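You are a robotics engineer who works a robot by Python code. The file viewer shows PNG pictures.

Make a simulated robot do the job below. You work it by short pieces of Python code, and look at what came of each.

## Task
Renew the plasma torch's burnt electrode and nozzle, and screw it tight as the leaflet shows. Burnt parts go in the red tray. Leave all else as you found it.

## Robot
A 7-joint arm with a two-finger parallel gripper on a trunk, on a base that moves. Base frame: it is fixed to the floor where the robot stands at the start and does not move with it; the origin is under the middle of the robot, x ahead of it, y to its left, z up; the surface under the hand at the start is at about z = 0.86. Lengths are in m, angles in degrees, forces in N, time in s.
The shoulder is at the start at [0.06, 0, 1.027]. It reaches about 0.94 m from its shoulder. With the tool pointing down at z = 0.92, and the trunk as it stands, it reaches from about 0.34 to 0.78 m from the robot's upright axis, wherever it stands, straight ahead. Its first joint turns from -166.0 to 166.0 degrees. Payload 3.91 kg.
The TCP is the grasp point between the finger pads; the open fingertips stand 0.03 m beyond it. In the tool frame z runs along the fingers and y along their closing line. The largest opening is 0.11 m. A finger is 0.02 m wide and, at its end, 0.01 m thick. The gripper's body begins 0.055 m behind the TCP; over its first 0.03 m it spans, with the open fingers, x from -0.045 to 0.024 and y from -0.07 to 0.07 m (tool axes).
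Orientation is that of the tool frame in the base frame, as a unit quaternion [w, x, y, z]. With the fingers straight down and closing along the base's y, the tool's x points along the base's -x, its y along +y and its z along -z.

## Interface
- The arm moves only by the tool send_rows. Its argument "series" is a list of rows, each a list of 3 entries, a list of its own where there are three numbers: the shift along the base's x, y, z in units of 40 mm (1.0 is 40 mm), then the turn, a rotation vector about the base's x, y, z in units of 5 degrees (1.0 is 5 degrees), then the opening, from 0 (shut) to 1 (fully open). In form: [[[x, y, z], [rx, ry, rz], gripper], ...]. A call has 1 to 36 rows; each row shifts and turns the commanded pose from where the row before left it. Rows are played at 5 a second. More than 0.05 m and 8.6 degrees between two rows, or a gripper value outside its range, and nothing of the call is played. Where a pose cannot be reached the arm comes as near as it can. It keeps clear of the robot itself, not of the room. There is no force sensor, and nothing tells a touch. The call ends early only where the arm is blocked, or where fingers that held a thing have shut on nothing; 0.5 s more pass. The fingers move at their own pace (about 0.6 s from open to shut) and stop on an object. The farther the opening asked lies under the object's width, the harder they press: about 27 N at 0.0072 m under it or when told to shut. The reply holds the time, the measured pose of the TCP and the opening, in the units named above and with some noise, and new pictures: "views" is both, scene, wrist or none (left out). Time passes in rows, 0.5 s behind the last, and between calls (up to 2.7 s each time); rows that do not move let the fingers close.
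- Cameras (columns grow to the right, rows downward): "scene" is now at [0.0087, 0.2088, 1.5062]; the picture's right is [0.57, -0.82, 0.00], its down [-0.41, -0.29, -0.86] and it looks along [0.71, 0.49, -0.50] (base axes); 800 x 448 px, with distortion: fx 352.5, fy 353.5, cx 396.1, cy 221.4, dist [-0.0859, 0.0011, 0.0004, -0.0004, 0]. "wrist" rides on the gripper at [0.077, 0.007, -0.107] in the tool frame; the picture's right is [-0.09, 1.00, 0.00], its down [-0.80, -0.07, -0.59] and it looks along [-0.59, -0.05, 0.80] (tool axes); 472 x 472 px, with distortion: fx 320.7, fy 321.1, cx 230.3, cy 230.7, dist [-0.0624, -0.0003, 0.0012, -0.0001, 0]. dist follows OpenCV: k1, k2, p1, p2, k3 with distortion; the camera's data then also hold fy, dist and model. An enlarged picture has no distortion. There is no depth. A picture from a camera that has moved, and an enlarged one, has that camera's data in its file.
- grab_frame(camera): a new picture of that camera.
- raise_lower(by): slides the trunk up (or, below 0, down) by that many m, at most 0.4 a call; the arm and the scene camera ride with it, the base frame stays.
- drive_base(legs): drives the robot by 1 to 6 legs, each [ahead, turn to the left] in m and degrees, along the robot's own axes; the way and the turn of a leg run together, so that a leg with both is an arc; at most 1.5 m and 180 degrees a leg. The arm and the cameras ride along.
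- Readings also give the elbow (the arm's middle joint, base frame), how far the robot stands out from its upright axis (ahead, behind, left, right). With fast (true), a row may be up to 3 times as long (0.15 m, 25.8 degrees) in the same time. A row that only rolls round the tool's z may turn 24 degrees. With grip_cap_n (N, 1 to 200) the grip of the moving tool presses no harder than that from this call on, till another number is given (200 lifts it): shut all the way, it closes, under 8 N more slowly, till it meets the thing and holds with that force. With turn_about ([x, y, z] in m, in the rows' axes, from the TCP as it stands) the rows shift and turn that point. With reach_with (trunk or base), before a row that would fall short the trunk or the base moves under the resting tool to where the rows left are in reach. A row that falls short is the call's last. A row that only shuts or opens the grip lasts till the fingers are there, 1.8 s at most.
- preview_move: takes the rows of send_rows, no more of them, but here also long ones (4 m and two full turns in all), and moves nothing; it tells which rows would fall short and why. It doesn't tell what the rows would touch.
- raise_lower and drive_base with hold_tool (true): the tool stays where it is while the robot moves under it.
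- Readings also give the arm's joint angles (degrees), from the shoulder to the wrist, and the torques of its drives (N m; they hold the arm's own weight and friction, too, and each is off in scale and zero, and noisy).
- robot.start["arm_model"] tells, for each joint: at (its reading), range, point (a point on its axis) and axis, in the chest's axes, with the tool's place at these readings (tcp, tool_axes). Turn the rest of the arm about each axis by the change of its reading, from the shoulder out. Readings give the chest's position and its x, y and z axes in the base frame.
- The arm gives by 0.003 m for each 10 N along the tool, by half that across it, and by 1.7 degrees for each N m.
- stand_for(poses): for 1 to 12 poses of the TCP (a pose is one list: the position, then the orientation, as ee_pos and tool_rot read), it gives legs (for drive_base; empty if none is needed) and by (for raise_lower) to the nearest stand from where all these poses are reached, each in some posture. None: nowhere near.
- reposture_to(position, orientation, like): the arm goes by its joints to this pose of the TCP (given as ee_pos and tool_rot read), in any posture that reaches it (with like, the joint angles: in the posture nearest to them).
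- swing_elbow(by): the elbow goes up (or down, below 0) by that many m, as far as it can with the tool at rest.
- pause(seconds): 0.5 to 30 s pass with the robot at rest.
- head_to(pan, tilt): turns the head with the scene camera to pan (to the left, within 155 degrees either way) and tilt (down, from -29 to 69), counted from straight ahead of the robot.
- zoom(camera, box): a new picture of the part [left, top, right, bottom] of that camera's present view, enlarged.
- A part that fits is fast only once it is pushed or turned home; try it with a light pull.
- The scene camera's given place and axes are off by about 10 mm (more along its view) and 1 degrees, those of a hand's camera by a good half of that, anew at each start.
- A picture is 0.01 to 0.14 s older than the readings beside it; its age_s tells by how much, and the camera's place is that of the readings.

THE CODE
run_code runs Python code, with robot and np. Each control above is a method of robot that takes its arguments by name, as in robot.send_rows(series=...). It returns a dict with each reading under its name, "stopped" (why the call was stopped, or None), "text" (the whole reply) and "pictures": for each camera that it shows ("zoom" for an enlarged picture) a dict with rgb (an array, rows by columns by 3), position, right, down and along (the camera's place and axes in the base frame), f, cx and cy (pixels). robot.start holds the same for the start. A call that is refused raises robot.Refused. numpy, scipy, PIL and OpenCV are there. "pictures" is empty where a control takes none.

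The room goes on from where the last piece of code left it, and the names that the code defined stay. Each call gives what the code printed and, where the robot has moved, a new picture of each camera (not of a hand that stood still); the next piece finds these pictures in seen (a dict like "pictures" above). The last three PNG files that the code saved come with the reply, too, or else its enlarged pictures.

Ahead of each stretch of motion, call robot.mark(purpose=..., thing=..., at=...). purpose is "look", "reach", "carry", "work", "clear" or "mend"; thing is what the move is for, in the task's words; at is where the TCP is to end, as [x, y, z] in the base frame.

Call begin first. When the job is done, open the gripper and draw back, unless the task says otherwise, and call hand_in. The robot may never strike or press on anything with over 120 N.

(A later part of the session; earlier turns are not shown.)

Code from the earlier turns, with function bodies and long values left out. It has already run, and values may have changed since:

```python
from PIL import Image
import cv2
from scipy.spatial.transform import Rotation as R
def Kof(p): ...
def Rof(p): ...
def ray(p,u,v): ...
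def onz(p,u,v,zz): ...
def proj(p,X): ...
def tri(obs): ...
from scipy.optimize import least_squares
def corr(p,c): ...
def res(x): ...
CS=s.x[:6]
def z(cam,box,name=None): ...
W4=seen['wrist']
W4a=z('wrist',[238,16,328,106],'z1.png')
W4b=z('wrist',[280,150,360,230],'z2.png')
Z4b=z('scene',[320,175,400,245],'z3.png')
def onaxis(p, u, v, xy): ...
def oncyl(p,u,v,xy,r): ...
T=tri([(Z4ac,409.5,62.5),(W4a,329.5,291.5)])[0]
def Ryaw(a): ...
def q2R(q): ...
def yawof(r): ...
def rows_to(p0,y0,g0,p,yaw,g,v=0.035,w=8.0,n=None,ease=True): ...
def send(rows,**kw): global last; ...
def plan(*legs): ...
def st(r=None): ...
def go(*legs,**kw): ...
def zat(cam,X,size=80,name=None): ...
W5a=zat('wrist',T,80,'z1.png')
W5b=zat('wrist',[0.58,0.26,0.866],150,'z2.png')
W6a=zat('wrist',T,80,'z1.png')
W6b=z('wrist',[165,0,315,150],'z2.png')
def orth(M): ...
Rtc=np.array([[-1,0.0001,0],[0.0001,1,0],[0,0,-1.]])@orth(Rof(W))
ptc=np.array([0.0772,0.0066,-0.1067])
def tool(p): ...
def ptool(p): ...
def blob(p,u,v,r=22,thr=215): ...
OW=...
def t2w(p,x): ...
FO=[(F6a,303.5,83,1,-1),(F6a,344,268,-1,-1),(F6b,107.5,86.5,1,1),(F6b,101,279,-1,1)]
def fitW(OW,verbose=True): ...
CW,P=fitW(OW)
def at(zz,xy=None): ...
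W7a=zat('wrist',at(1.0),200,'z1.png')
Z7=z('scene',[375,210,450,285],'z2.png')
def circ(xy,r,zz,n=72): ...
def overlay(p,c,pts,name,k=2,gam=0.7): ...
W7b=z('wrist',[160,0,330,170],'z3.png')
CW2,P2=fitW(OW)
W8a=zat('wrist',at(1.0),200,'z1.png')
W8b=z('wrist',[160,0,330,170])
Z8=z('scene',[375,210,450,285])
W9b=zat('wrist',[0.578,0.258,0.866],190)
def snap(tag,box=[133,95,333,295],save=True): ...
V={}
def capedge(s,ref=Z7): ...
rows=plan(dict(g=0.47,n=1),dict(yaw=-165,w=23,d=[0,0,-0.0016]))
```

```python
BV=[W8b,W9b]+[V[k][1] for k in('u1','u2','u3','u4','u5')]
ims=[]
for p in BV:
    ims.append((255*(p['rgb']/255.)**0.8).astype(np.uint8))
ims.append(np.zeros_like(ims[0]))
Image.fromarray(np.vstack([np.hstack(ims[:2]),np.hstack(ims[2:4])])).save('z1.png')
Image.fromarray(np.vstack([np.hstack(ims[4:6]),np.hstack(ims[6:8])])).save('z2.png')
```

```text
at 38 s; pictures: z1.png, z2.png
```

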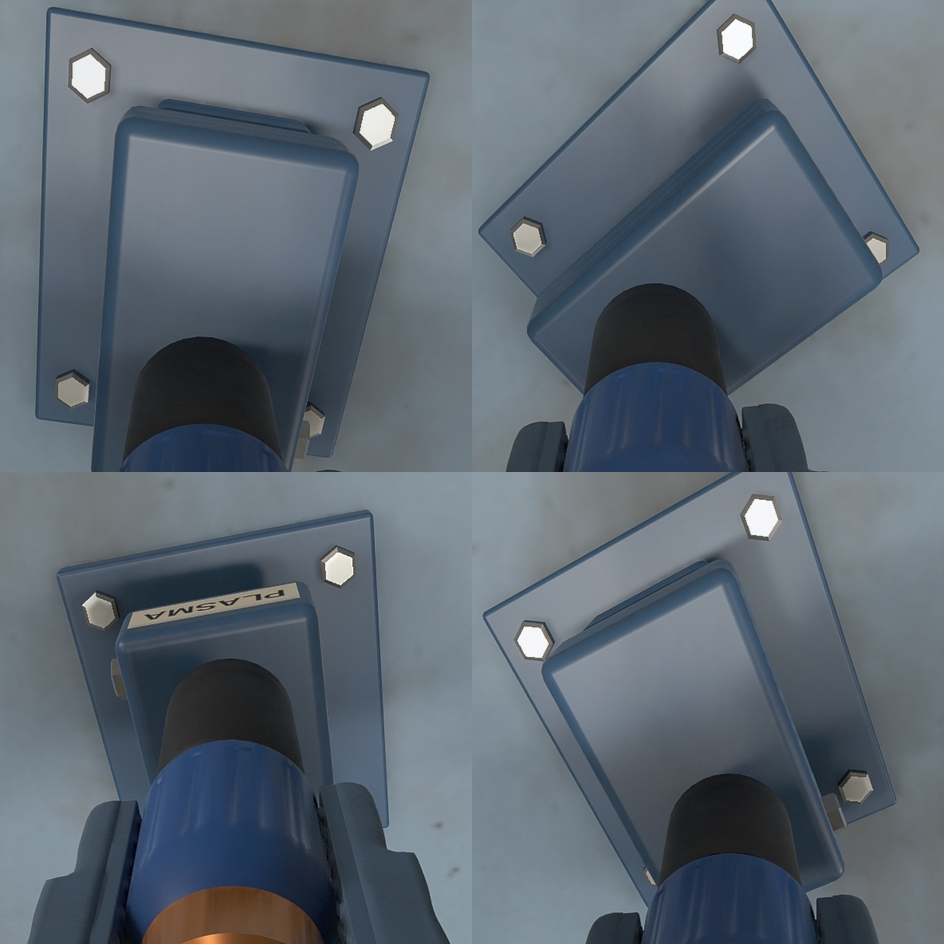

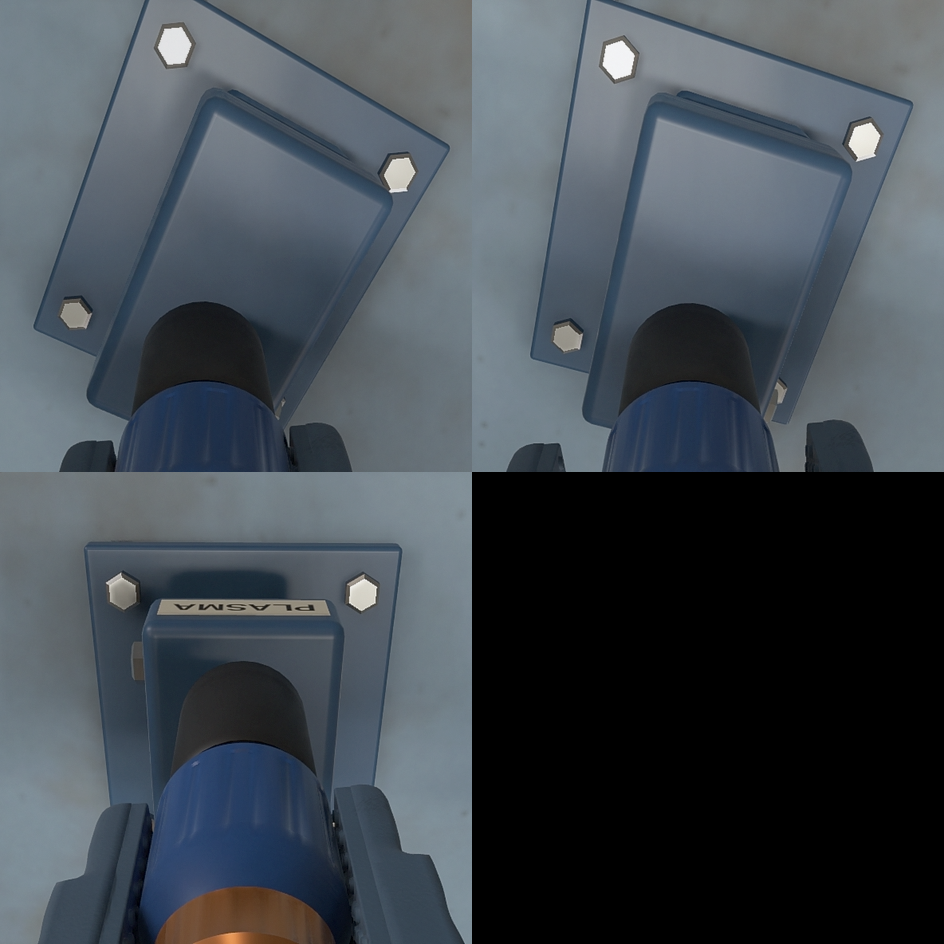

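```python
from scipy.ndimage import map_coordinates, gaussian_filter
def nrm(p,uv):
    K,d=Kof(p);return cv2.undistortPointsIter(np.array(uv,float).reshape(-1,1,2),K,d,None,None,(3,100,1e-10))[:,0,:]
def vkey(p):return tuple(np.round(np.r_[p['position'],p['along']],4))
DP={}
def campose(p,c,dp):
    Rm=orth(Rof(p));X,Rt=tool(p);o=np.array(p['position'])+Rm@c[3:6];Rn=Rm@R.from_rotvec(c[:3]).as_matrix()
    D=R.from_rotvec(dp[3:]).as_matrix()
    return X+dp[:3]+D@(o-X),D@Rn
def wc(p,usedp=True):
    q=dict(p);o,Rn=campose(p,CW,DP.get(vkey(p),np.zeros(6)) if usedp else np.zeros(6));q['position']=o;q['right'],q['down'],q['along']=Rn.T
    k=1+(CW[6] if len(CW)>6 else 0);q['f']=p['f']*k
    if 'fy' in p:q['fy']=p['fy']*k
    return q
def edges(p,uv,k=8,closed=False,minq=2.0):
    uv=np.array(uv);t=np.gradient(uv,axis=0);n=np.c_[t[:,1],-t[:,0]];n/=np.linalg.norm(n,axis=1)[:,None]
    im=gaussian_filter(255*(p['rgb']/255.)**0.6,(0.8,0.8,0));s=np.arange(-k,k+0.01,0.25);out=[]
    for a,b in zip(uv,n):
        xy=a+s[:,None]*b
        if xy.min()<1 or xy[:,0].max()>im.shape[1]-2 or xy[:,1].max()>im.shape[0]-2:continue
        pr=np.array([map_coordinates(im[:,:,ch],[xy[:,1],xy[:,0]],order=1) for ch in range(3)])
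        g=np.linalg.norm(gaussian_filter(np.gradient(pr,axis=1),(0,2))*4,axis=0);i=g.argmax()
        if g[i]>minq and 0<i<len(s)-1:out.append(xy[i])
    return np.array(out).reshape(-1,2)
def arc(q,xy,r,zz,half=70,n=25,off=0):
    o=np.array(q['position']);a0=np.arctan2(o[1]-xy[1],o[0]-xy[0])+np.radians(off);a=a0+np.radians(np.linspace(-half,half,n))
    return np.c_[xy[0]+r*np.cos(a),xy[1]+r*np.sin(a),np.full(n,zz)]
class BA:
    def __init__(s):s.par={};s.sig={};s.obs=[];s.views={}
    def P(s,n,v,sig=None):s.par[n]=np.atleast_1d(np.array(v,float));s.sig[n]=None if sig is None else (s.par[n].copy(),np.ones(len(s.par[n]))*sig)
    def add(s,p,kind,uv,fn,sig=1.0,tag=''):
        k=vkey(p)
        if k not in s.views:s.views[k]=p;s.P(k,np.zeros(6),np.r_[[0.0005]*3,[0.0015]*3])
        if len(uv):s.obs.append((k,kind,nrm(p,uv),fn,p['f']/sig,tag,sig))
    def res(s,par,split=False):
        c=par['c'];cp={k:campose(p,c,par[k]) for k,p in s.views.items()};out=[]
        for k,kind,x,fn,w,tag,sig in s.obs:
            o,Rn=cp[k];x=x/(1+c[6])
            if kind=='pt':
                y=(fn(par)-o)@Rn;e=(y[:2]/y[2]-x[0])*w
            elif kind=='tool':
                y=(fn(par)-ptc-Rtc@c[3:6])@Rtc@R.from_rotvec(c[:3]).as_matrix();e=(y[:2]/y[2]-x[0])*w
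            elif kind=='circ':
                ax,ay,r,zz=fn(par);d=np.c_[x,np.ones(len(x))]@Rn.T;t=(zz-o[2])/d[:,2]
                e=(np.hypot(o[0]+t*d[:,0]-ax,o[1]+t*d[:,1]-ay)-r)/t*w
            out.append(e)
        if split:return out
        for n,v in s.sig.items():
            if v is not None:out.append((par[n]-v[0])/v[1])
        return np.concatenate(out)
    def solve(s):
        global CW
        names=list(s.par);ix=np.cumsum([0]+[len(s.par[n]) for n in names])
        un=lambda x:{n:x[ix[i]:ix[i+1]]/1000 for i,n in enumerate(names)}
        r=least_squares(lambda x:s.res(un(x)),np.concatenate([s.par[n] for n in names])*1000,loss='soft_l1',f_scale=2.0,max_nfev=25)
        s.par=un(r.x);s.sd=un(np.sqrt(np.diag(np.linalg.pinv(r.jac.T@r.jac))));CW=s.par['c']
        for k in s.views:DP[k]=s.par[k]
        print('cost',r.cost,len(r.fun))
    def show(s,views=True):
        for n,v in s.par.items():
            if isinstance(n,tuple):
                if views:print('view',np.round(ptool(s.views[n])[0],4),np.round(ptool(s.views[n])[1][0]),np.round(v[:3]*1e3,2),np.round(np.degrees(v[3:]),2))
            else:print(n,v,'sd',np.round(s.sd[n]*1e3,2))
B=BA();B.P('c',np.zeros(7),np.r_[[0.01]*3,[0.006]*3,0.005]);B.par['c'][:6]=CW2
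B.P('ax',[0.558,0.261]);B.P('tipz',1.048);B.P('fin',[0.01,0.031],0.0007)
for n in('bFL','bBL','bBR'):B.P(n,P2[n])
B.P('bFR',[0.532,0.225,0.864])
for p,u,v in OW['tip']:B.add(p,'pt',[(u,v)],lambda a:np.r_[a['ax'],a['tipz']],0.7,'tip')
more={'bFL':[(BV[0],72,390),(BV[1],55.5,238),(BV[2],339,97),(BV[4],76,314.5),(BV[5],95.5,337.5),(BV[6],361.5,122.5)],
'bBL':[blob(BV[0],90,76,25,200),blob(BV[1],264,40,25,200),blob(BV[3],61,168,22,200),blob(BV[4],174,45,25,200),blob(BV[5],147,60,25,200)],
'bBR':[(BV[0],377,125),blob(BV[3],288,46,25,200),(BV[4],399,174),(BV[5],391,140)],
'bFR':[blob(W4a,103,96),(BV[2],98.5,140),(BV[3],384,317),(BV[6],122,121)]}
for n in more:
    for p,u,v in OW.get(n,[])+more[n]:B.add(p,'pt',[(u,v)],lambda a,n=n:a[n],0.8,n)
for p,u,v,sx,sy in FO:B.add(p,'tool',[(u,v)],lambda a,sx=sx,sy=sy:np.array([sx*a['fin'][0],sy*a['fin'][1],0.03]),3,'fin')
B.solve()
B.P('body',[0.0177,0.921]);B.P('rim',[0.0157,1.038])
dbg=[]
for p in [W5b,W6b,W7b]+BV:
    q=wc(p);e=edges(p,proj(q,arc(q,B.par['ax'],0.0177,0.921,75,15)),10)
    B.add(p,'circ',e,lambda a:np.r_[a['ax'],a['body']],1.0,'body');dbg.append((p,e))
for p,h in((W5a,175),(W6a,175),(W7a,100),(W8a,100)):
    q=wc(p);e=edges(p,proj(q,arc(q,B.par['ax'],0.0157,B.par['tipz'][0]-0.0098,h,25)),7)
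    B.add(p,'circ',e,lambda a:np.r_[a['ax'],a['rim']],1.0,'rim');dbg.append((p,e))
B.solve();B.show()
def showedges(dbg,name,cols=4,k=0.6):
    ims=[]
    for p,e in dbg:
        im=(255*(p['rgb']/255.)**0.7).astype(np.uint8).copy()
        for u,v in e:cv2.circle(im,(int(round(u)),int(round(v))),2 if k<1 else 1,(0,255,0),-1)
        ims.append(cv2.resize(im,None,fx=k,fy=k,interpolation=cv2.INTER_AREA))
    while len(ims)%cols:ims.append(np.zeros_like(ims[0]))
    Image.fromarray(np.vstack([np.hstack(ims[i:i+cols]) for i in range(0,len(ims),cols)])).save(name)
showedges(dbg,'z1.png')
```

```text
cost 23.102631835851216 147
cost 108.05204221781216 394
c [-0.0031 -0.0009  0.0008 -0.0012  0.0014 -0.0115 -0.0012] sd [2.38 2.51 3.17 0.39 0.4  0.85 4.28]
ax [0.5581 0.2611] sd [0.21 0.19]
tipz [1.0486] sd [0.53]
fin [0.0097 0.031 ] sd [0.16 0.2 ]
bFL [0.5397 0.3013 0.8683] sd [0.33 0.32 1.02]
bBL [0.6241 0.2934 0.8689] sd [0.39 0.36 1.29]
bBR [0.6168 0.2172 0.8699] sd [0.33 0.41 1.37]
bFR [0.5322 0.2247 0.8688] sd [0.33 0.31 1.08]
view [0.5709 0.1836 1.3035] 0.0 [ 0.33  0.28 -0.3 ] [-0.01 -0.1   0.  ]
view [0.562  0.2452 1.1807] -85.0 [ 0.34 -0.37  1.04] [ 0.    0.01 -0.01]
view [0.5603 0.2589 1.096 ] -168.0 [ 0.3   0.68 -0.5 ] [-0.02  0.05 -0.01]
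view [0.5583 0.2606 1.0118] -172.0 [-1.06  0.25 -0.1 ] [-0.02 -0.    0.06]
view [0.5572 0.2615 1.0115] -172.0 [-0.18 -0.57  0.05] [ 0.01 -0.01  0.02]
view [0.5574 0.261  1.0125] -130.0 [ 0.3  -0.51 -0.15] [-0.03 -0.01 -0.01]
view [0.5591 0.2605 1.0133] -10.0 [-0.09  0.49 -0.32] [0.01 0.01 0.02]
view [0.5567 0.2611 1.0132] -155.0 [ 0.46 -0.32  0.2 ] [ 0.   -0.04 -0.01]
view [0.557  0.2613 1.0142] -165.0 [0.26 0.53 0.19] [ 0.02 -0.01 -0.03]
view [0.56   0.2618 1.0155] 0.0 [-1.35 -0.65 -0.14] [-0.04  0.06 -0.01]
view [0.5572 0.2613 1.0124] 155.0 [-0.09  0.16  0.29] [-0.02 -0.01 -0.03]
body [0.0175 0.9219] sd [0.1  0.71]
rim [0.0156 1.0395] sd [0.07 0.51]
at 38 s; pictures: z1.png
```

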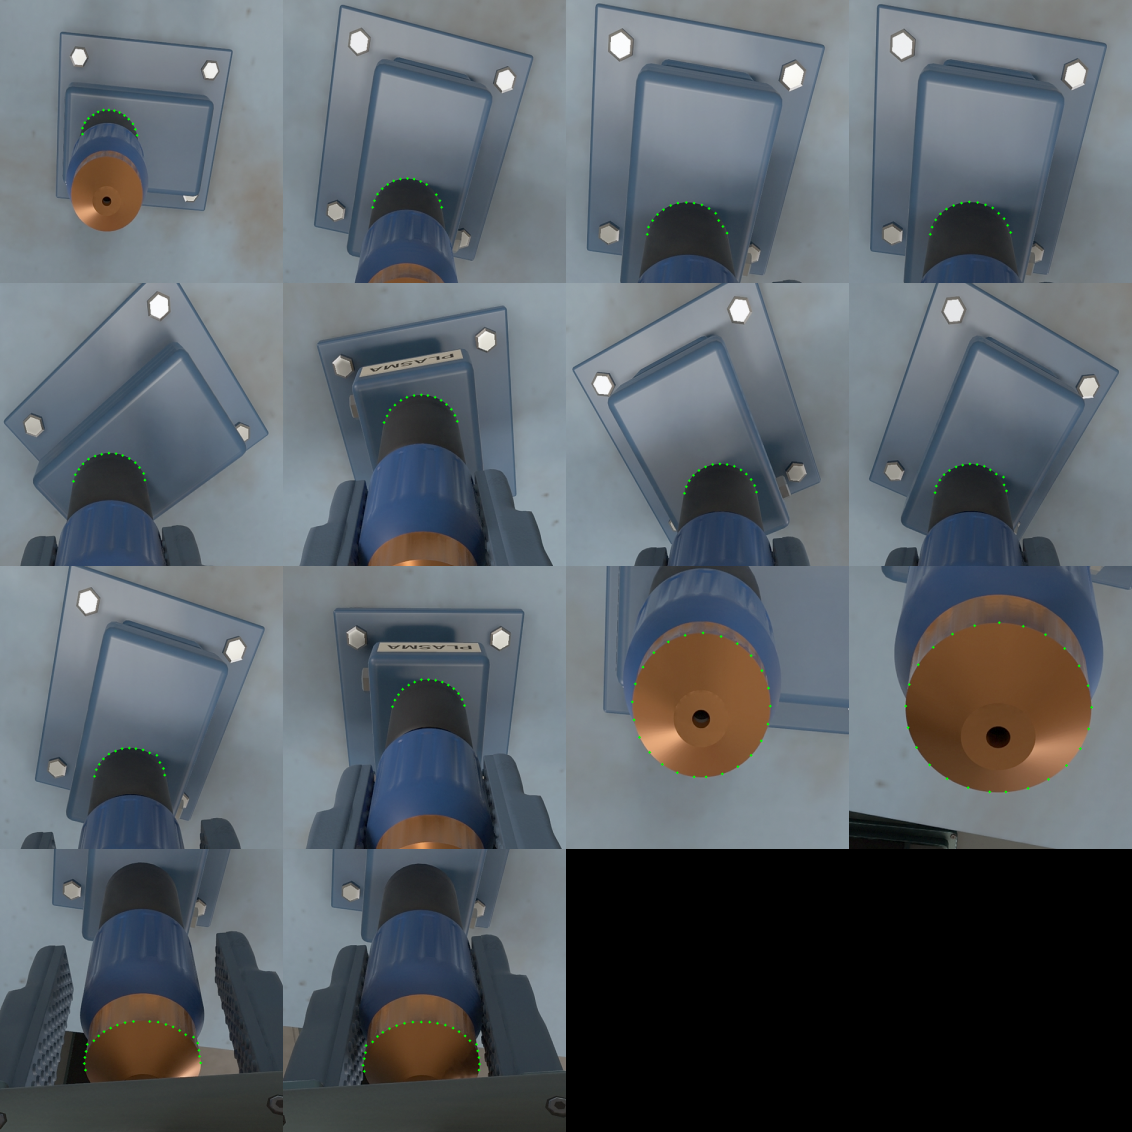

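```python
AX=B.par['ax'].copy()
go(dict(p=[0.5588,0.2610,1.0186],n=3))
snap('u6');print(capedge(V['u6'][2]))
```

```text
t 39.0 cmd [0.5588 0.261  1.0186] 0.0 | err mm [ 0.7 -0.6 -2.6] ypr [ 0.    0.11 -0.11] w 0.0376 
   q [39.2, 24.3, 33.1, 127.2, -23.7, 34.4, 11.6] tq [0.18, -16.67, 2.83, -5.87, 0.1, 0.45, -0.09] chest z 1.1577
u6 (array([0.5599, 0.2617, 1.0156]), array([ 0.0628,  0.0942, -0.0594]))
(np.float64(258.29), np.float64(0.97781))
at 39 s; pictures: scene, wrist, z1.png, z2.png
```

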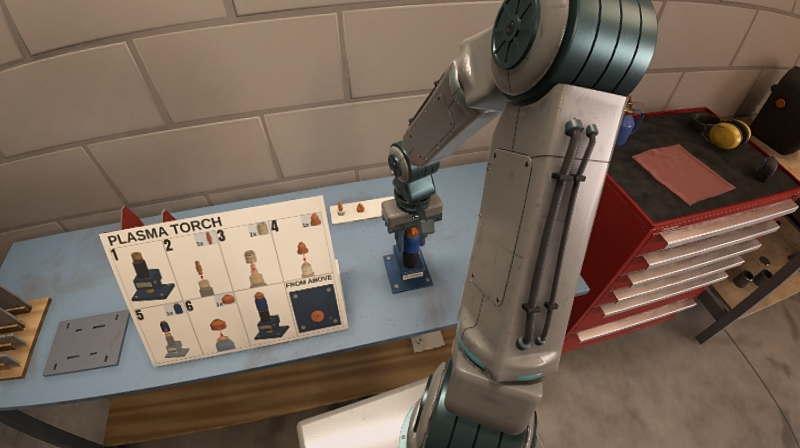

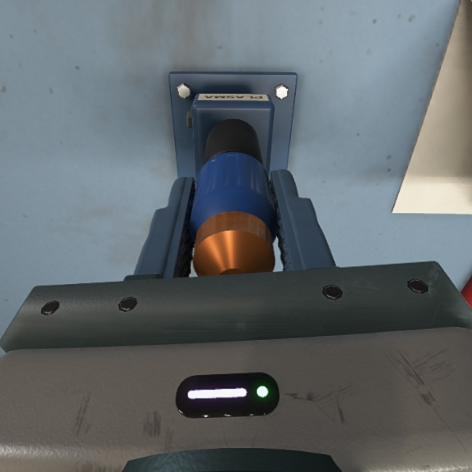

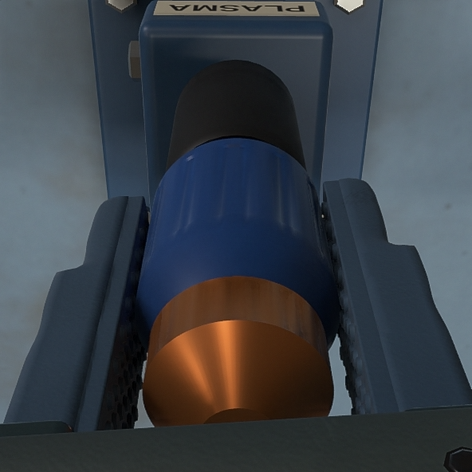

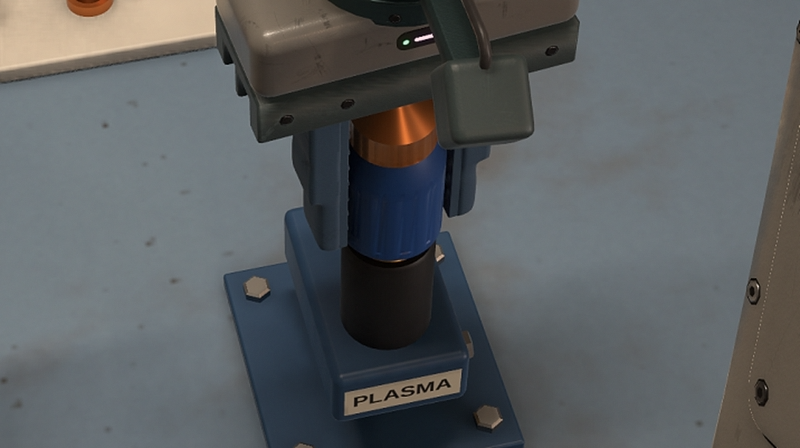

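```python
def ecc(yaw,zz,e=0.0008):
    return [AX[0]+e*np.cos(np.radians(yaw)),AX[1]+e*np.sin(np.radians(yaw)),zz]
go(*[dict(p=ecc(y,1.0186),yaw=y,n=1) for y in np.linspace(0,205,11)[1:]])
snap('u7');print(capedge(V['u7'][2]))
```

```text
t 41.4 cmd [0.5574 0.2607 1.0186] 205.0 | err mm [-1.   1.  -2.3] ypr [-155.04   -0.11    0.02] w 0.0376 
   q [69.3, 50.3, 76.5, 127.6, -62.1, 57.8, -159.6] tq [-0.17, -15.65, 8.87, -6.6, -0.45, -0.39, 0.02] chest z 1.1575
u7 (array([0.5586, 0.2594, 1.016 ]), array([-155.0375,   -0.138 ,    0.0213]))
(np.float64(257.02), np.float64(0.97857))
at 41 s; pictures: scene, wrist, z1.png, z2.png
```

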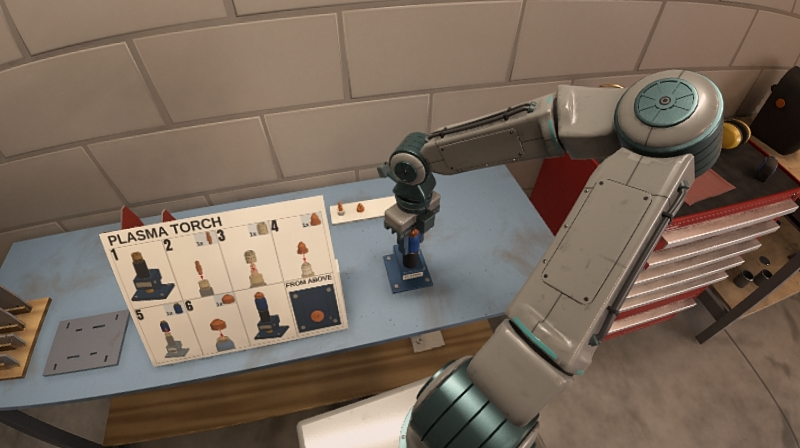

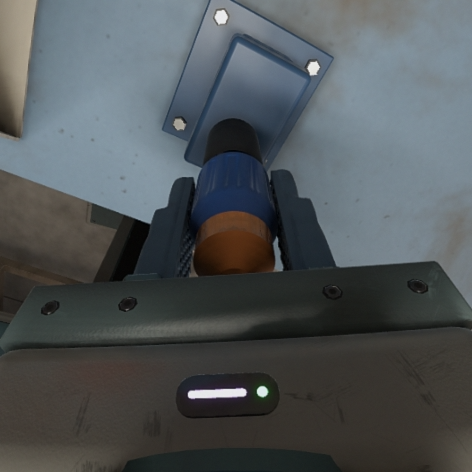

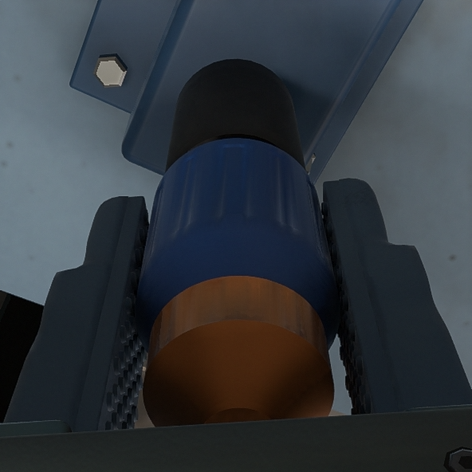

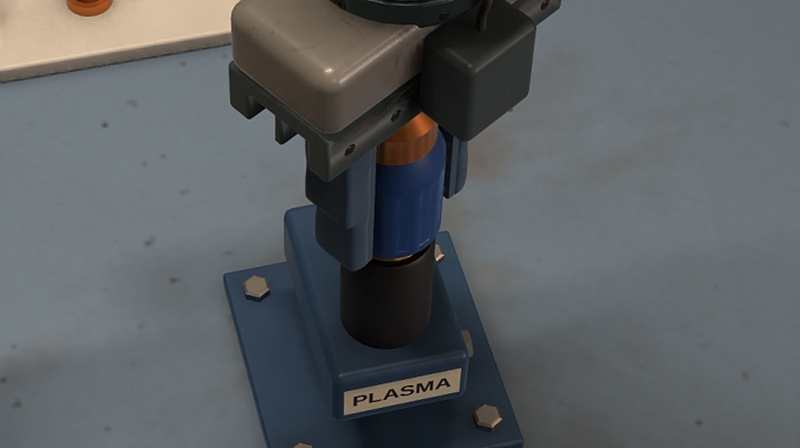

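```python
go(dict(p=ecc(205,1.0162),n=1),dict(g=0.47,n=1),dict(p=at(1.0162),yaw=-165,w=23))
snap('u8',save=False);print(capedge(V['u8'][2]))
go(dict(g=0,n=1),dict(yaw=0,w=21,p=at(1.0197)))
snap('u9');print(capedge(V['u9'][2]))
```

```text
t 45.9 cmd [0.5581 0.2611 1.0162] -165.0 | err mm [-0.3  1.   2.2] ypr [-165.07    0.21   -0.14] w 0.0514 
   q [4.1, 21.0, -7.5, 127.2, 4.8, 32.3, 150.2] tq [-0.04, -13.97, -0.62, -5.16, -0.2, -0.12, -0.1] chest z 1.1565
u8 (array([0.5581, 0.2608, 1.0177]), array([-165.0777,    0.1329,   -0.0771]))
(np.float64(256.77), np.float64(0.97872))
t 48.4 cmd [0.5581 0.2611 1.0197] 0.0 | err mm [ 0.9  0.6 -2.3] ypr [ 0.11 -0.11  0.11] w 0.0372 
   q [39.2, 23.8, 32.9, 127.4, -22.7, 34.2, 10.5] tq [0.66, -16.04, 2.35, -7.61, -0.14, -0.17, -0.04] chest z 1.1564
u9 (array([0.5569, 0.26  , 1.0178]), array([ 0.0496, -0.1376,  0.0331]))
(np.float64(255.68), np.float64(0.97937))
at 48 s; pictures: scene, wrist, z1.png, z2.png
```

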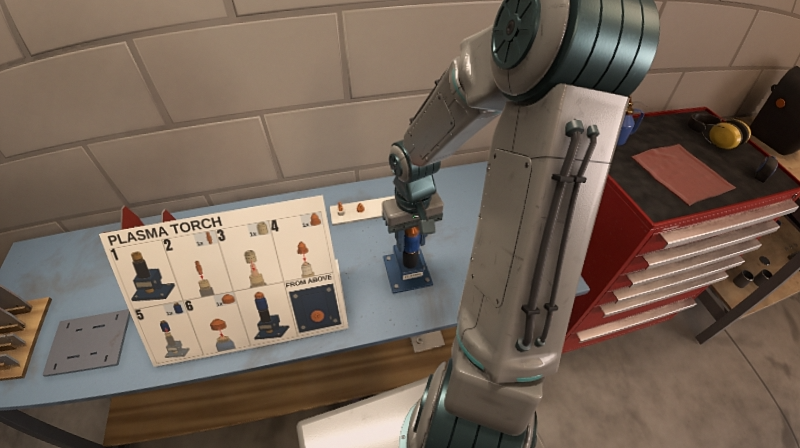

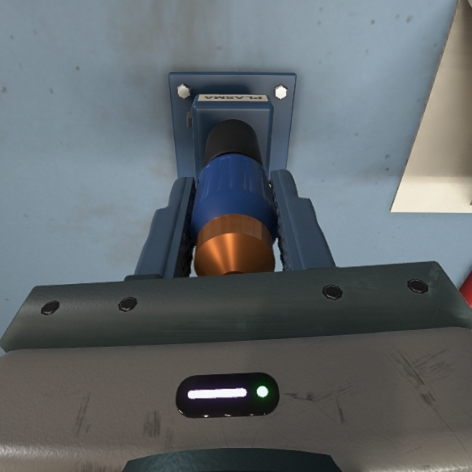

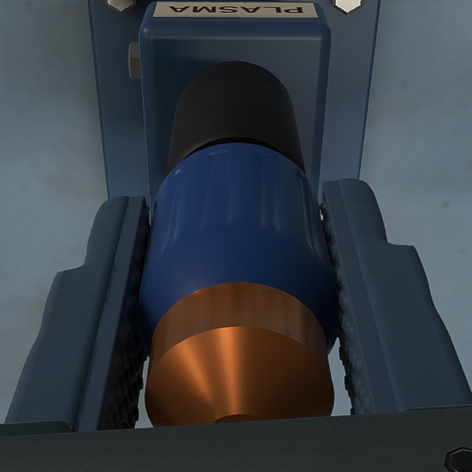

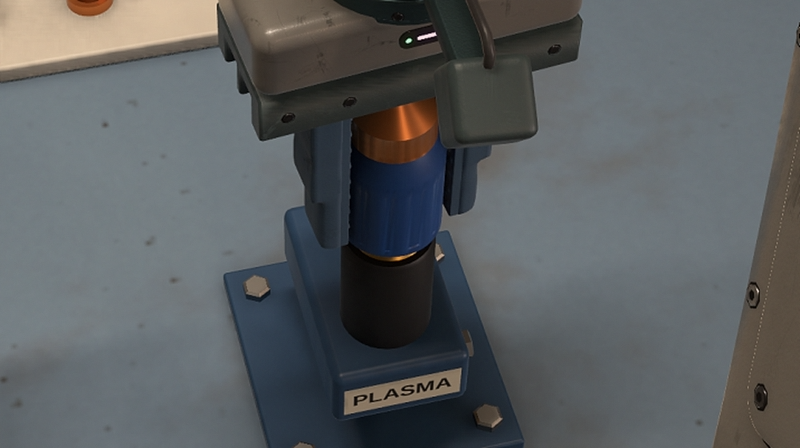

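```python
go(dict(yaw=205,w=21,p=at(1.0215)))
snap('u10');print(capedge(V['u10'][2]))
```

```text
t 50.8 cmd [0.5581 0.2611 1.0215] 205.0 | err mm [ 0.1  0.5 -2. ] ypr [-154.82    0.09   -0.14] w 0.0372 
   q [69.1, 50.0, 76.5, 127.2, -61.6, 58.2, -160.0] tq [0.83, -15.94, 9.46, -6.84, -0.67, 0.1, -0.06] chest z 1.1578
u10 (array([0.5592, 0.2619, 1.0172]), array([-155.0293,    0.0916,   -0.1131]))
(np.float64(254.91), np.float64(0.97983))
at 51 s; pictures: scene, wrist, z1.png, z2.png
```

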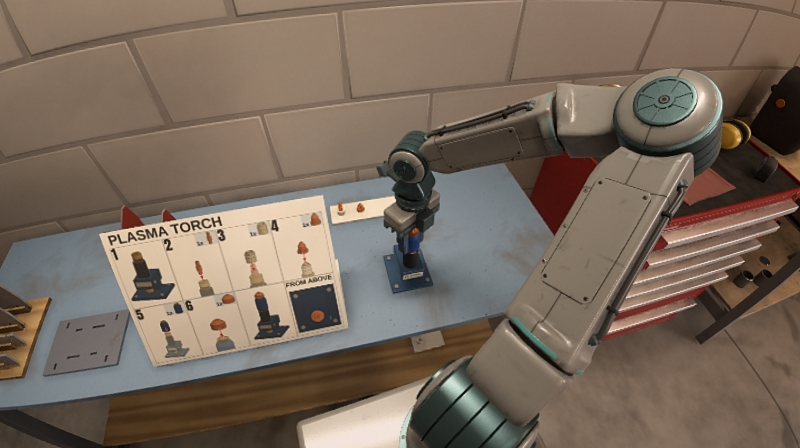

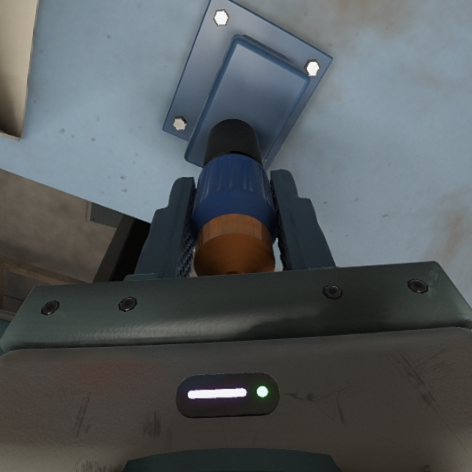

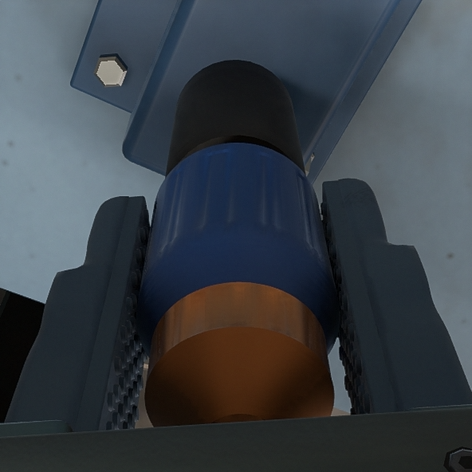

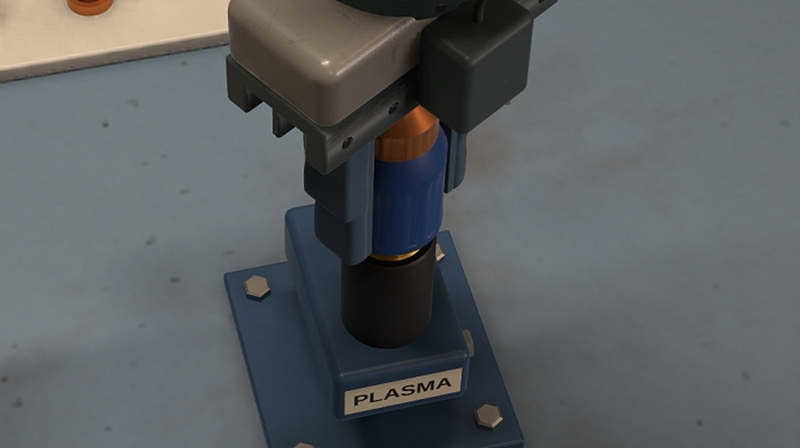

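```python
def aligned(s,ref=Z7):
    g=lambda p:cv2.cvtColor(p['rgb'][355:440,330:480],cv2.COLOR_RGB2GRAY).astype(np.float32)
    wm=np.eye(2,3,dtype=np.float32)
    _,wm=cv2.findTransformECC(g(ref),g(s),wm,cv2.MOTION_TRANSLATION)
    return cv2.warpAffine(s['rgb'],wm,(800,448),flags=cv2.INTER_CUBIC+cv2.WARP_INVERSE_MAP)
def shedge(s):
    im=aligned(s).astype(float);b=(im[:,388:402,2]-im[:,388:402,0]).mean(1)/(im[:,388:402,2]+im[:,388:402,0]).mean(1)
    y=190
    while b[y]>0:y-=1
    return round(y+b[y]/(b[y]-b[y+1]),2)
ks=['u1','u2','u3','u4','u5','u6','u7','u8','u9','u10']
print('Z7',shedge(Z7),shedge(Z8))
for k in ks:print(k,shedge(V[k][2]),capedge(V[k][2]))
Image.fromarray(np.hstack([cv2.resize((255*(aligned(V[k][2])[130:290,372:445]/255.)**0.55).astype(np.uint8),None,fx=3.5,fy=3.5,interpolation=cv2.INTER_CUBIC) for k in('u3','u6','u7','u9','u10')])).save('z1.png')
```

```text
Z7 171.17 171.31
code34:7: RuntimeWarning: invalid value encountered in divide
  im=aligned(s).astype(float);b=(im[:,388:402,2]-im[:,388:402,0]).mean(1)/(im[:,388:402,2]+im[:,388:402,0]).mean(1)
u1 170.3 (np.float64(262.64), np.float64(0.9752))
u2 168.59 (np.float64(261.26), np.float64(0.97603))
u3 167.82 (np.float64(260.63), np.float64(0.97641))
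u4 168.3 (np.float64(260.88), np.float64(0.97626))
u5 167.29 (np.float64(258.44), np.float64(0.97772))
u6 167.13 (np.float64(258.29), np.float64(0.97781))
u7 165.4 (np.float64(257.02), np.float64(0.97857))
u8 165.29 (np.float64(256.77), np.float64(0.97872))
u9 163.99 (np.float64(255.68), np.float64(0.97937))
u10 162.36 (np.float64(254.91), np.float64(0.97983))
at 51 s; pictures: z1.png
```

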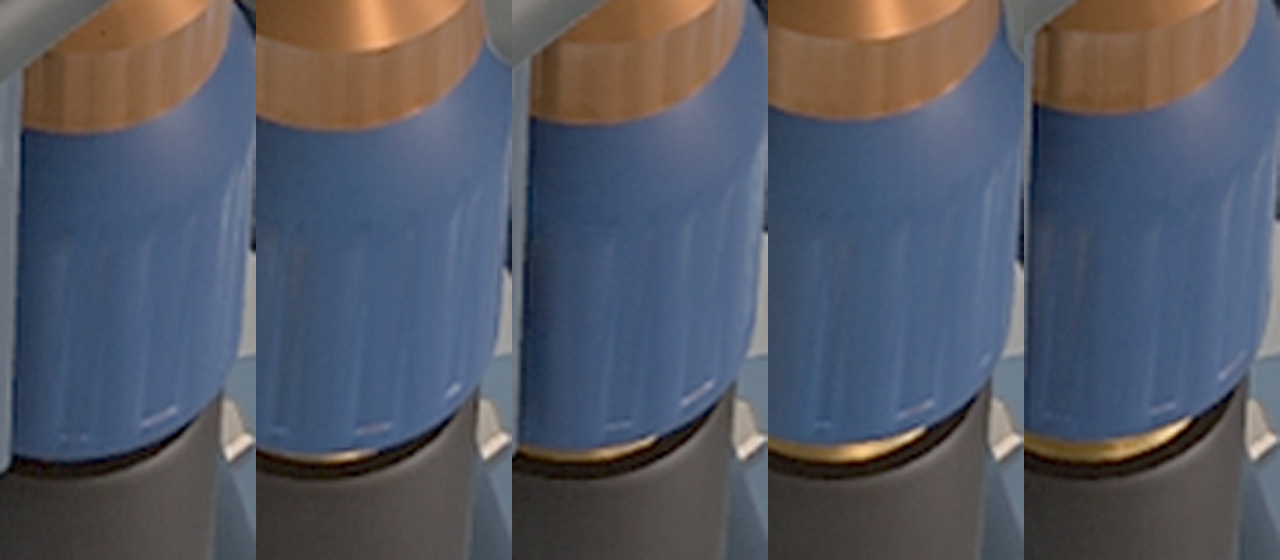

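```python
go(dict(p=at(1.0188),n=1),dict(g=0.47,n=1),dict(p=at(1.0168),yaw=-165,w=23))
snap('u11',save=False);print(shedge(V['u11'][2]))
go(dict(g=0,n=1),dict(yaw=0,w=21,p=at(1.0208)))
snap('u12');print(shedge(V['u12'][2]))
```

```text
t 55.1 cmd [0.5581 0.2611 1.0168] -165.0 | err mm [-0.7  0.   1. ] ypr [-165.18    0.14    0.21] w 0.0515 
   q [5.3, 20.9, -6.3, 127.2, 4.8, 32.2, 150.1] tq [0.02, -13.41, -1.49, -5.32, -0.21, -0.07, -0.03] chest z 1.1582
u11 (array([0.5579, 0.2607, 1.0168]), array([-165.1663,   -0.1251,    0.3356]))
162.59
t 57.6 cmd [0.5581 0.2611 1.0208] 0.0 | err mm [ 0.8 -0.6 -3.3] ypr [ 0.11 -0.11 -0.11] w 0.0365 
   q [39.7, 23.8, 33.5, 127.5, -23.3, 34.4, 11.1] tq [-0.51, -17.43, 2.19, -7.37, -0.02, 0.43, -0.05] chest z 1.1581
u12 (array([0.5576, 0.262 , 1.0177]), array([ 0.1556, -0.0123, -0.1178]))
161.33
at 58 s; pictures: scene, wrist, z1.png, z2.png
```

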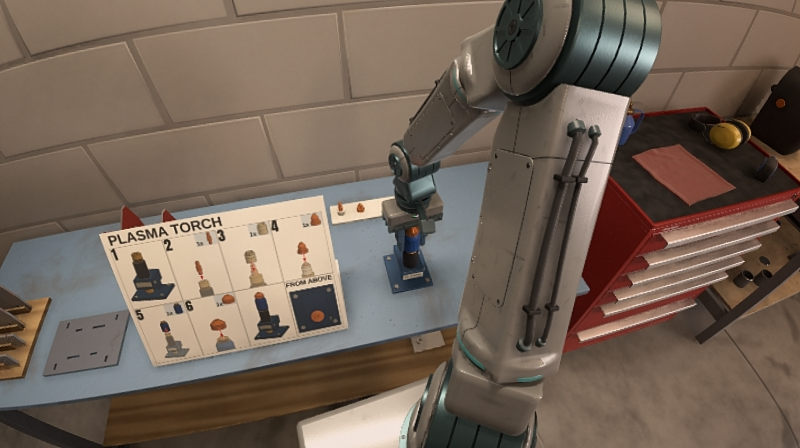

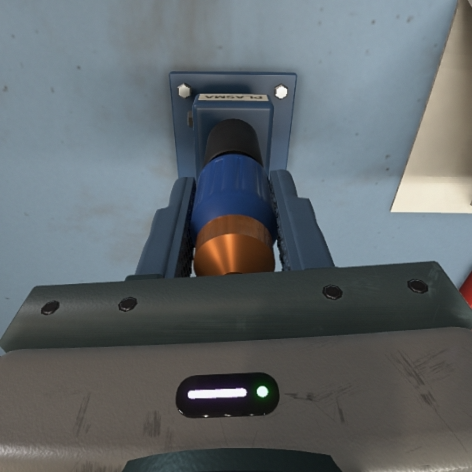

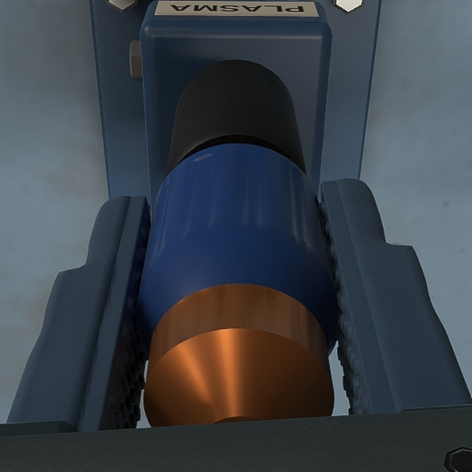

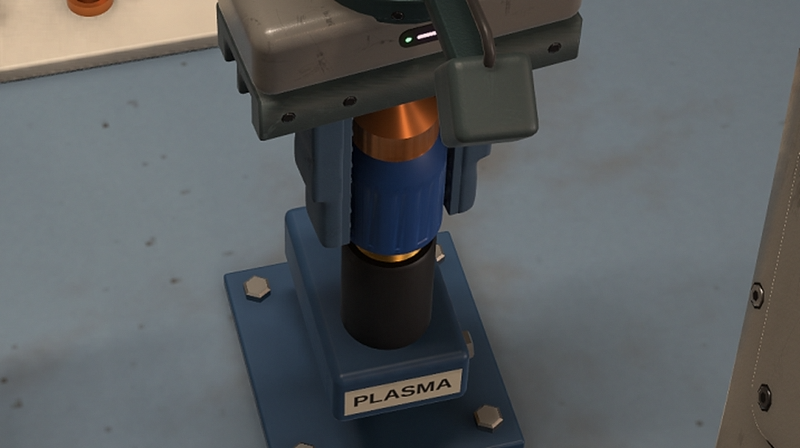

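```python
go(dict(yaw=205,w=21,p=at(1.0213)))
snap('u13');print(shedge(V['u13'][2]))
```

```text
t 60.1 cmd [0.5581 0.2611 1.0213] 205.0 | err mm [0.6 0.5 0.6] ypr [-154.82   -0.11    0.02] w 0.0365 
   q [69.5, 50.0, 77.1, 127.2, -61.5, 58.4, -160.3] tq [-0.39, -13.81, 5.74, -4.45, -0.06, 0.04, 0.05] chest z 1.158
u13 (array([0.5595, 0.2608, 1.0215]), array([-154.6536,   -0.1648,   -0.0838]))
154.9
at 60 s; pictures: scene, wrist, z1.png, z2.png
```

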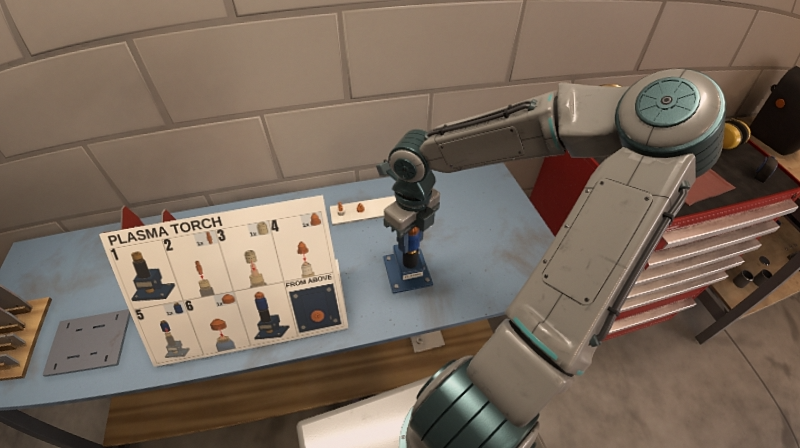

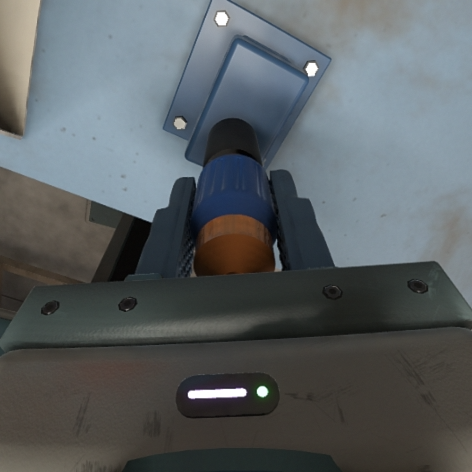

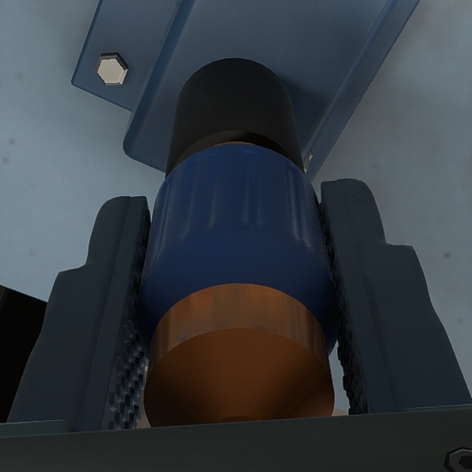

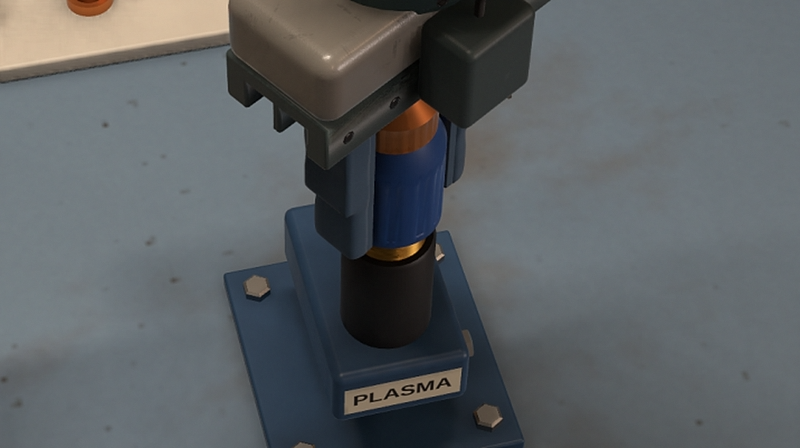

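```python
robot.mark(purpose='carry',thing='blue retaining cap with shield',at=[0.795,0.15,0.905])
go(dict(p=at(1.105),v=0.013))
W14=z('wrist',[133,55,333,255],'z1.png')
Z14=z('scene',[375,195,450,270],'z2.png')
q4=wc(W4);q5=wc(W5a['full'])
print(tri([(q4,198,171),(q5,358.5,177)]),tri([(q4,199.5,202.5),(q5,401,182)]))
print(tri([(wc(W4b),179,271.5),(corr(Z4b,CS),401.5,185)]))
for zz in(0.862,0.867):print(onz(q4,198,171,zz),onz(q4,199.5,202.5,zz),onz(q4,340,173.5,zz),onz(q4,340,205.5,zz))
```

```text
t 62.2 cmd [0.5581 0.2611 1.105 ] 205.0 | err mm [0.4 1.1 1.4] ypr [-154.93   -0.14   -0.09] w 0.036 
   q [76.2, 48.4, 91.4, 122.9, -52.9, 69.7, -164.5] tq [-0.18, -12.12, 6.25, -5.39, -0.2, 0.04, 0.01] chest z 1.1582
(array([0.756 , 0.1039, 0.8622]), [array([0. , 0.3]), array([-0.4, -0.1])]) (array([0.8236, 0.0974, 0.866 ]), [array([0. , 0.1]), array([-0.2, -0. ])])
(array([0.8105, 0.3156, 0.8921]), [array([0.6, 0.7]), array([0.5, 0.5])])
[0.7554 0.1039 0.862 ] [0.8257 0.0968 0.862 ] [0.7831 0.3765 0.862 ] [0.857  0.3848 0.862 ]
[0.753  0.1047 0.867 ] [0.8226 0.0976 0.867 ] [0.7805 0.3748 0.867 ] [0.8537 0.383  0.867 ]
at 62 s; pictures: scene, wrist, z1.png, z2.png
```

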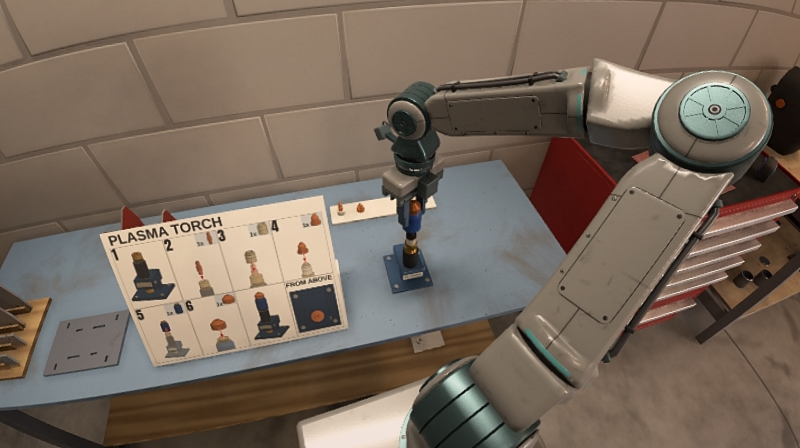

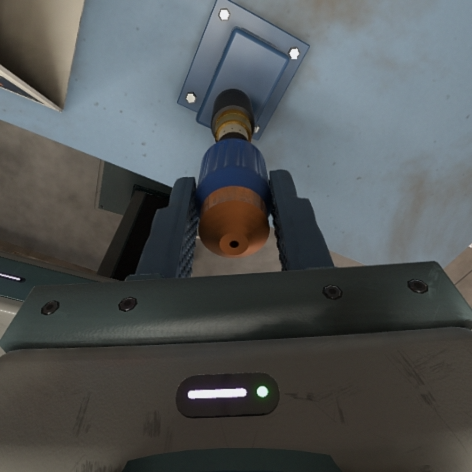

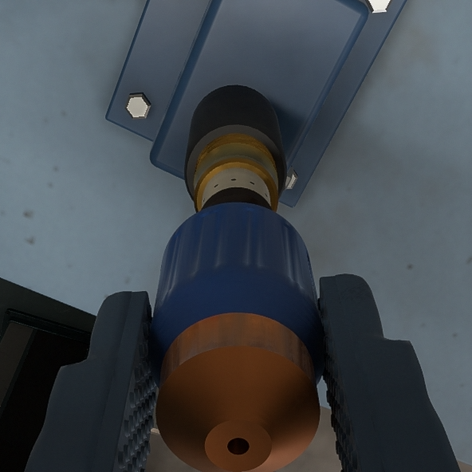

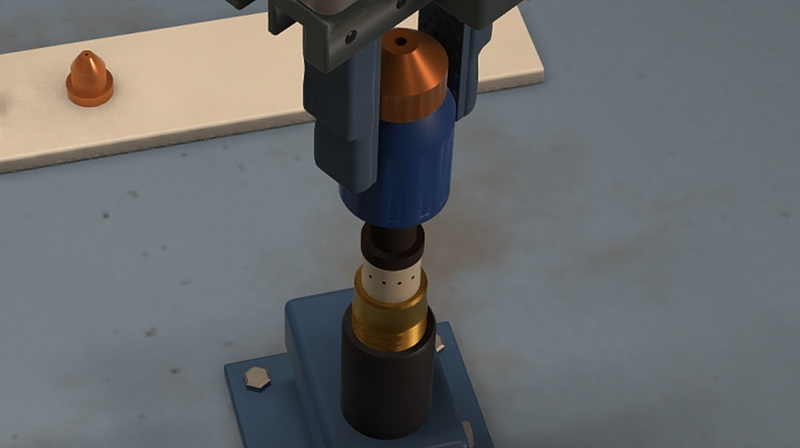

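```python
def tc(p):
    # camera in a hand frame: x=-tool x (away from camera), y=tool y, z up; origin TCP
    F=np.diag([-1.,1,-1]);q=dict(p);q['position']=F@(ptc+Rtc@CW[3:6]);Rn=F@Rtc@R.from_rotvec(CW[:3]).as_matrix()
    q['right'],q['down'],q['along']=Rn.T;q['f']=p['f']*(1+CW[6])
    if 'fy' in p:q['fy']=p['fy']*(1+CW[6])
    return q
def rays(q,uv):
    x=nrm(q,uv);d=np.c_[x,np.ones(len(x))]@Rof(q).T;return d
def cres(q,e,x,y,r,zz):
    d=rays(q,e);o=np.array(q['position']);t=(zz-o[2])/d[:,2]
    return (np.hypot(o[0]+t*d[:,0]-x,o[1]+t*d[:,1]-y)-r)/t*q['f']
def fitc(q,e,x,y,r,zz,free='xyz'):
    v=dict(x=x,y=y,r=r,z=zz)
    def f(a):
        w=dict(v);w.update({k:a[i]/1e3 for i,k in enumerate(free)});return cres(q,e,w['x'],w['y'],w['r'],w['z'])
    s=least_squares(f,[v[k]*1e3 for k in free],loss='soft_l1');v.update({k:s.x[i]/1e3 for i,k in enumerate(free)})
    return np.array([v[k] for k in 'xyrz']),np.median(np.abs(s.fun))
def track(q,x,y,r,zz,free='xyz',half=175,ks=(14,6,3),n=48,off=0):
    v=np.array([x,y,r,zz])
    for k in ks:
        e=edges(q,proj(q,arc(q,v[:2],v[2],v[3],half,n,off)),k);v,m=fitc(q,e,*v,free=free)
    return v,m,e
H14=z('wrist',[174,135,294,265],'z1.png');q=tc(H14)
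u,v=proj(tc(W14),[[0,0,0.02]])[0];print(onaxis(tc(W14),238.5,446,[0,0]))
z0=onaxis(tc(W14),238.5,446,[0,0])[0]
v,m,e=track(q,0,0,B.par['rim'][0],z0-0.0091);print(v*1e3,m)
v2,m,e2=track(q,0,0,0.006,v[3]+0.0091,'xyr',ks=(6,3));print(v2*1e3,m)
showedges([(q,np.vstack([e,e2]))],'z2.png',1,2)
for k in('u12','u13'):
    qq=tc(V[k][0]);print(k,track(qq,0,0,B.par['rim'][0],0.0275,half=110,ks=(8,4,3))[:2])
Z14c=corr(Z14,CS)
print(onaxis(Z14c,401,40.5,T[:2]),oncyl(Z14c,395,226,T[:2],0.018),oncyl(corr(Z7,CS),392,263.6,T[:2],0.018))
```

```text
(np.float64(0.014406859814757991), array(-0.0001))
[ 0.6905 -0.0015 15.6457  4.537 ] 0.13146526464696048
[ 0.6379 -0.0134  6.0581 13.637 ] 0.046082740211447724
u12 (array([ 0.0004, -0.0001,  0.0156,  0.0273]), np.float64(0.14060116052864494))
u13 (array([ 0.0005, -0.    ,  0.0156,  0.0272]), np.float64(0.15296379423322354))
(np.float64(1.1164273044917477), array(-0.0004)) [0.5441 0.2669 1.0464] [0.5437 0.2659 0.9746]
at 62 s; pictures: z1.png, z2.png
```

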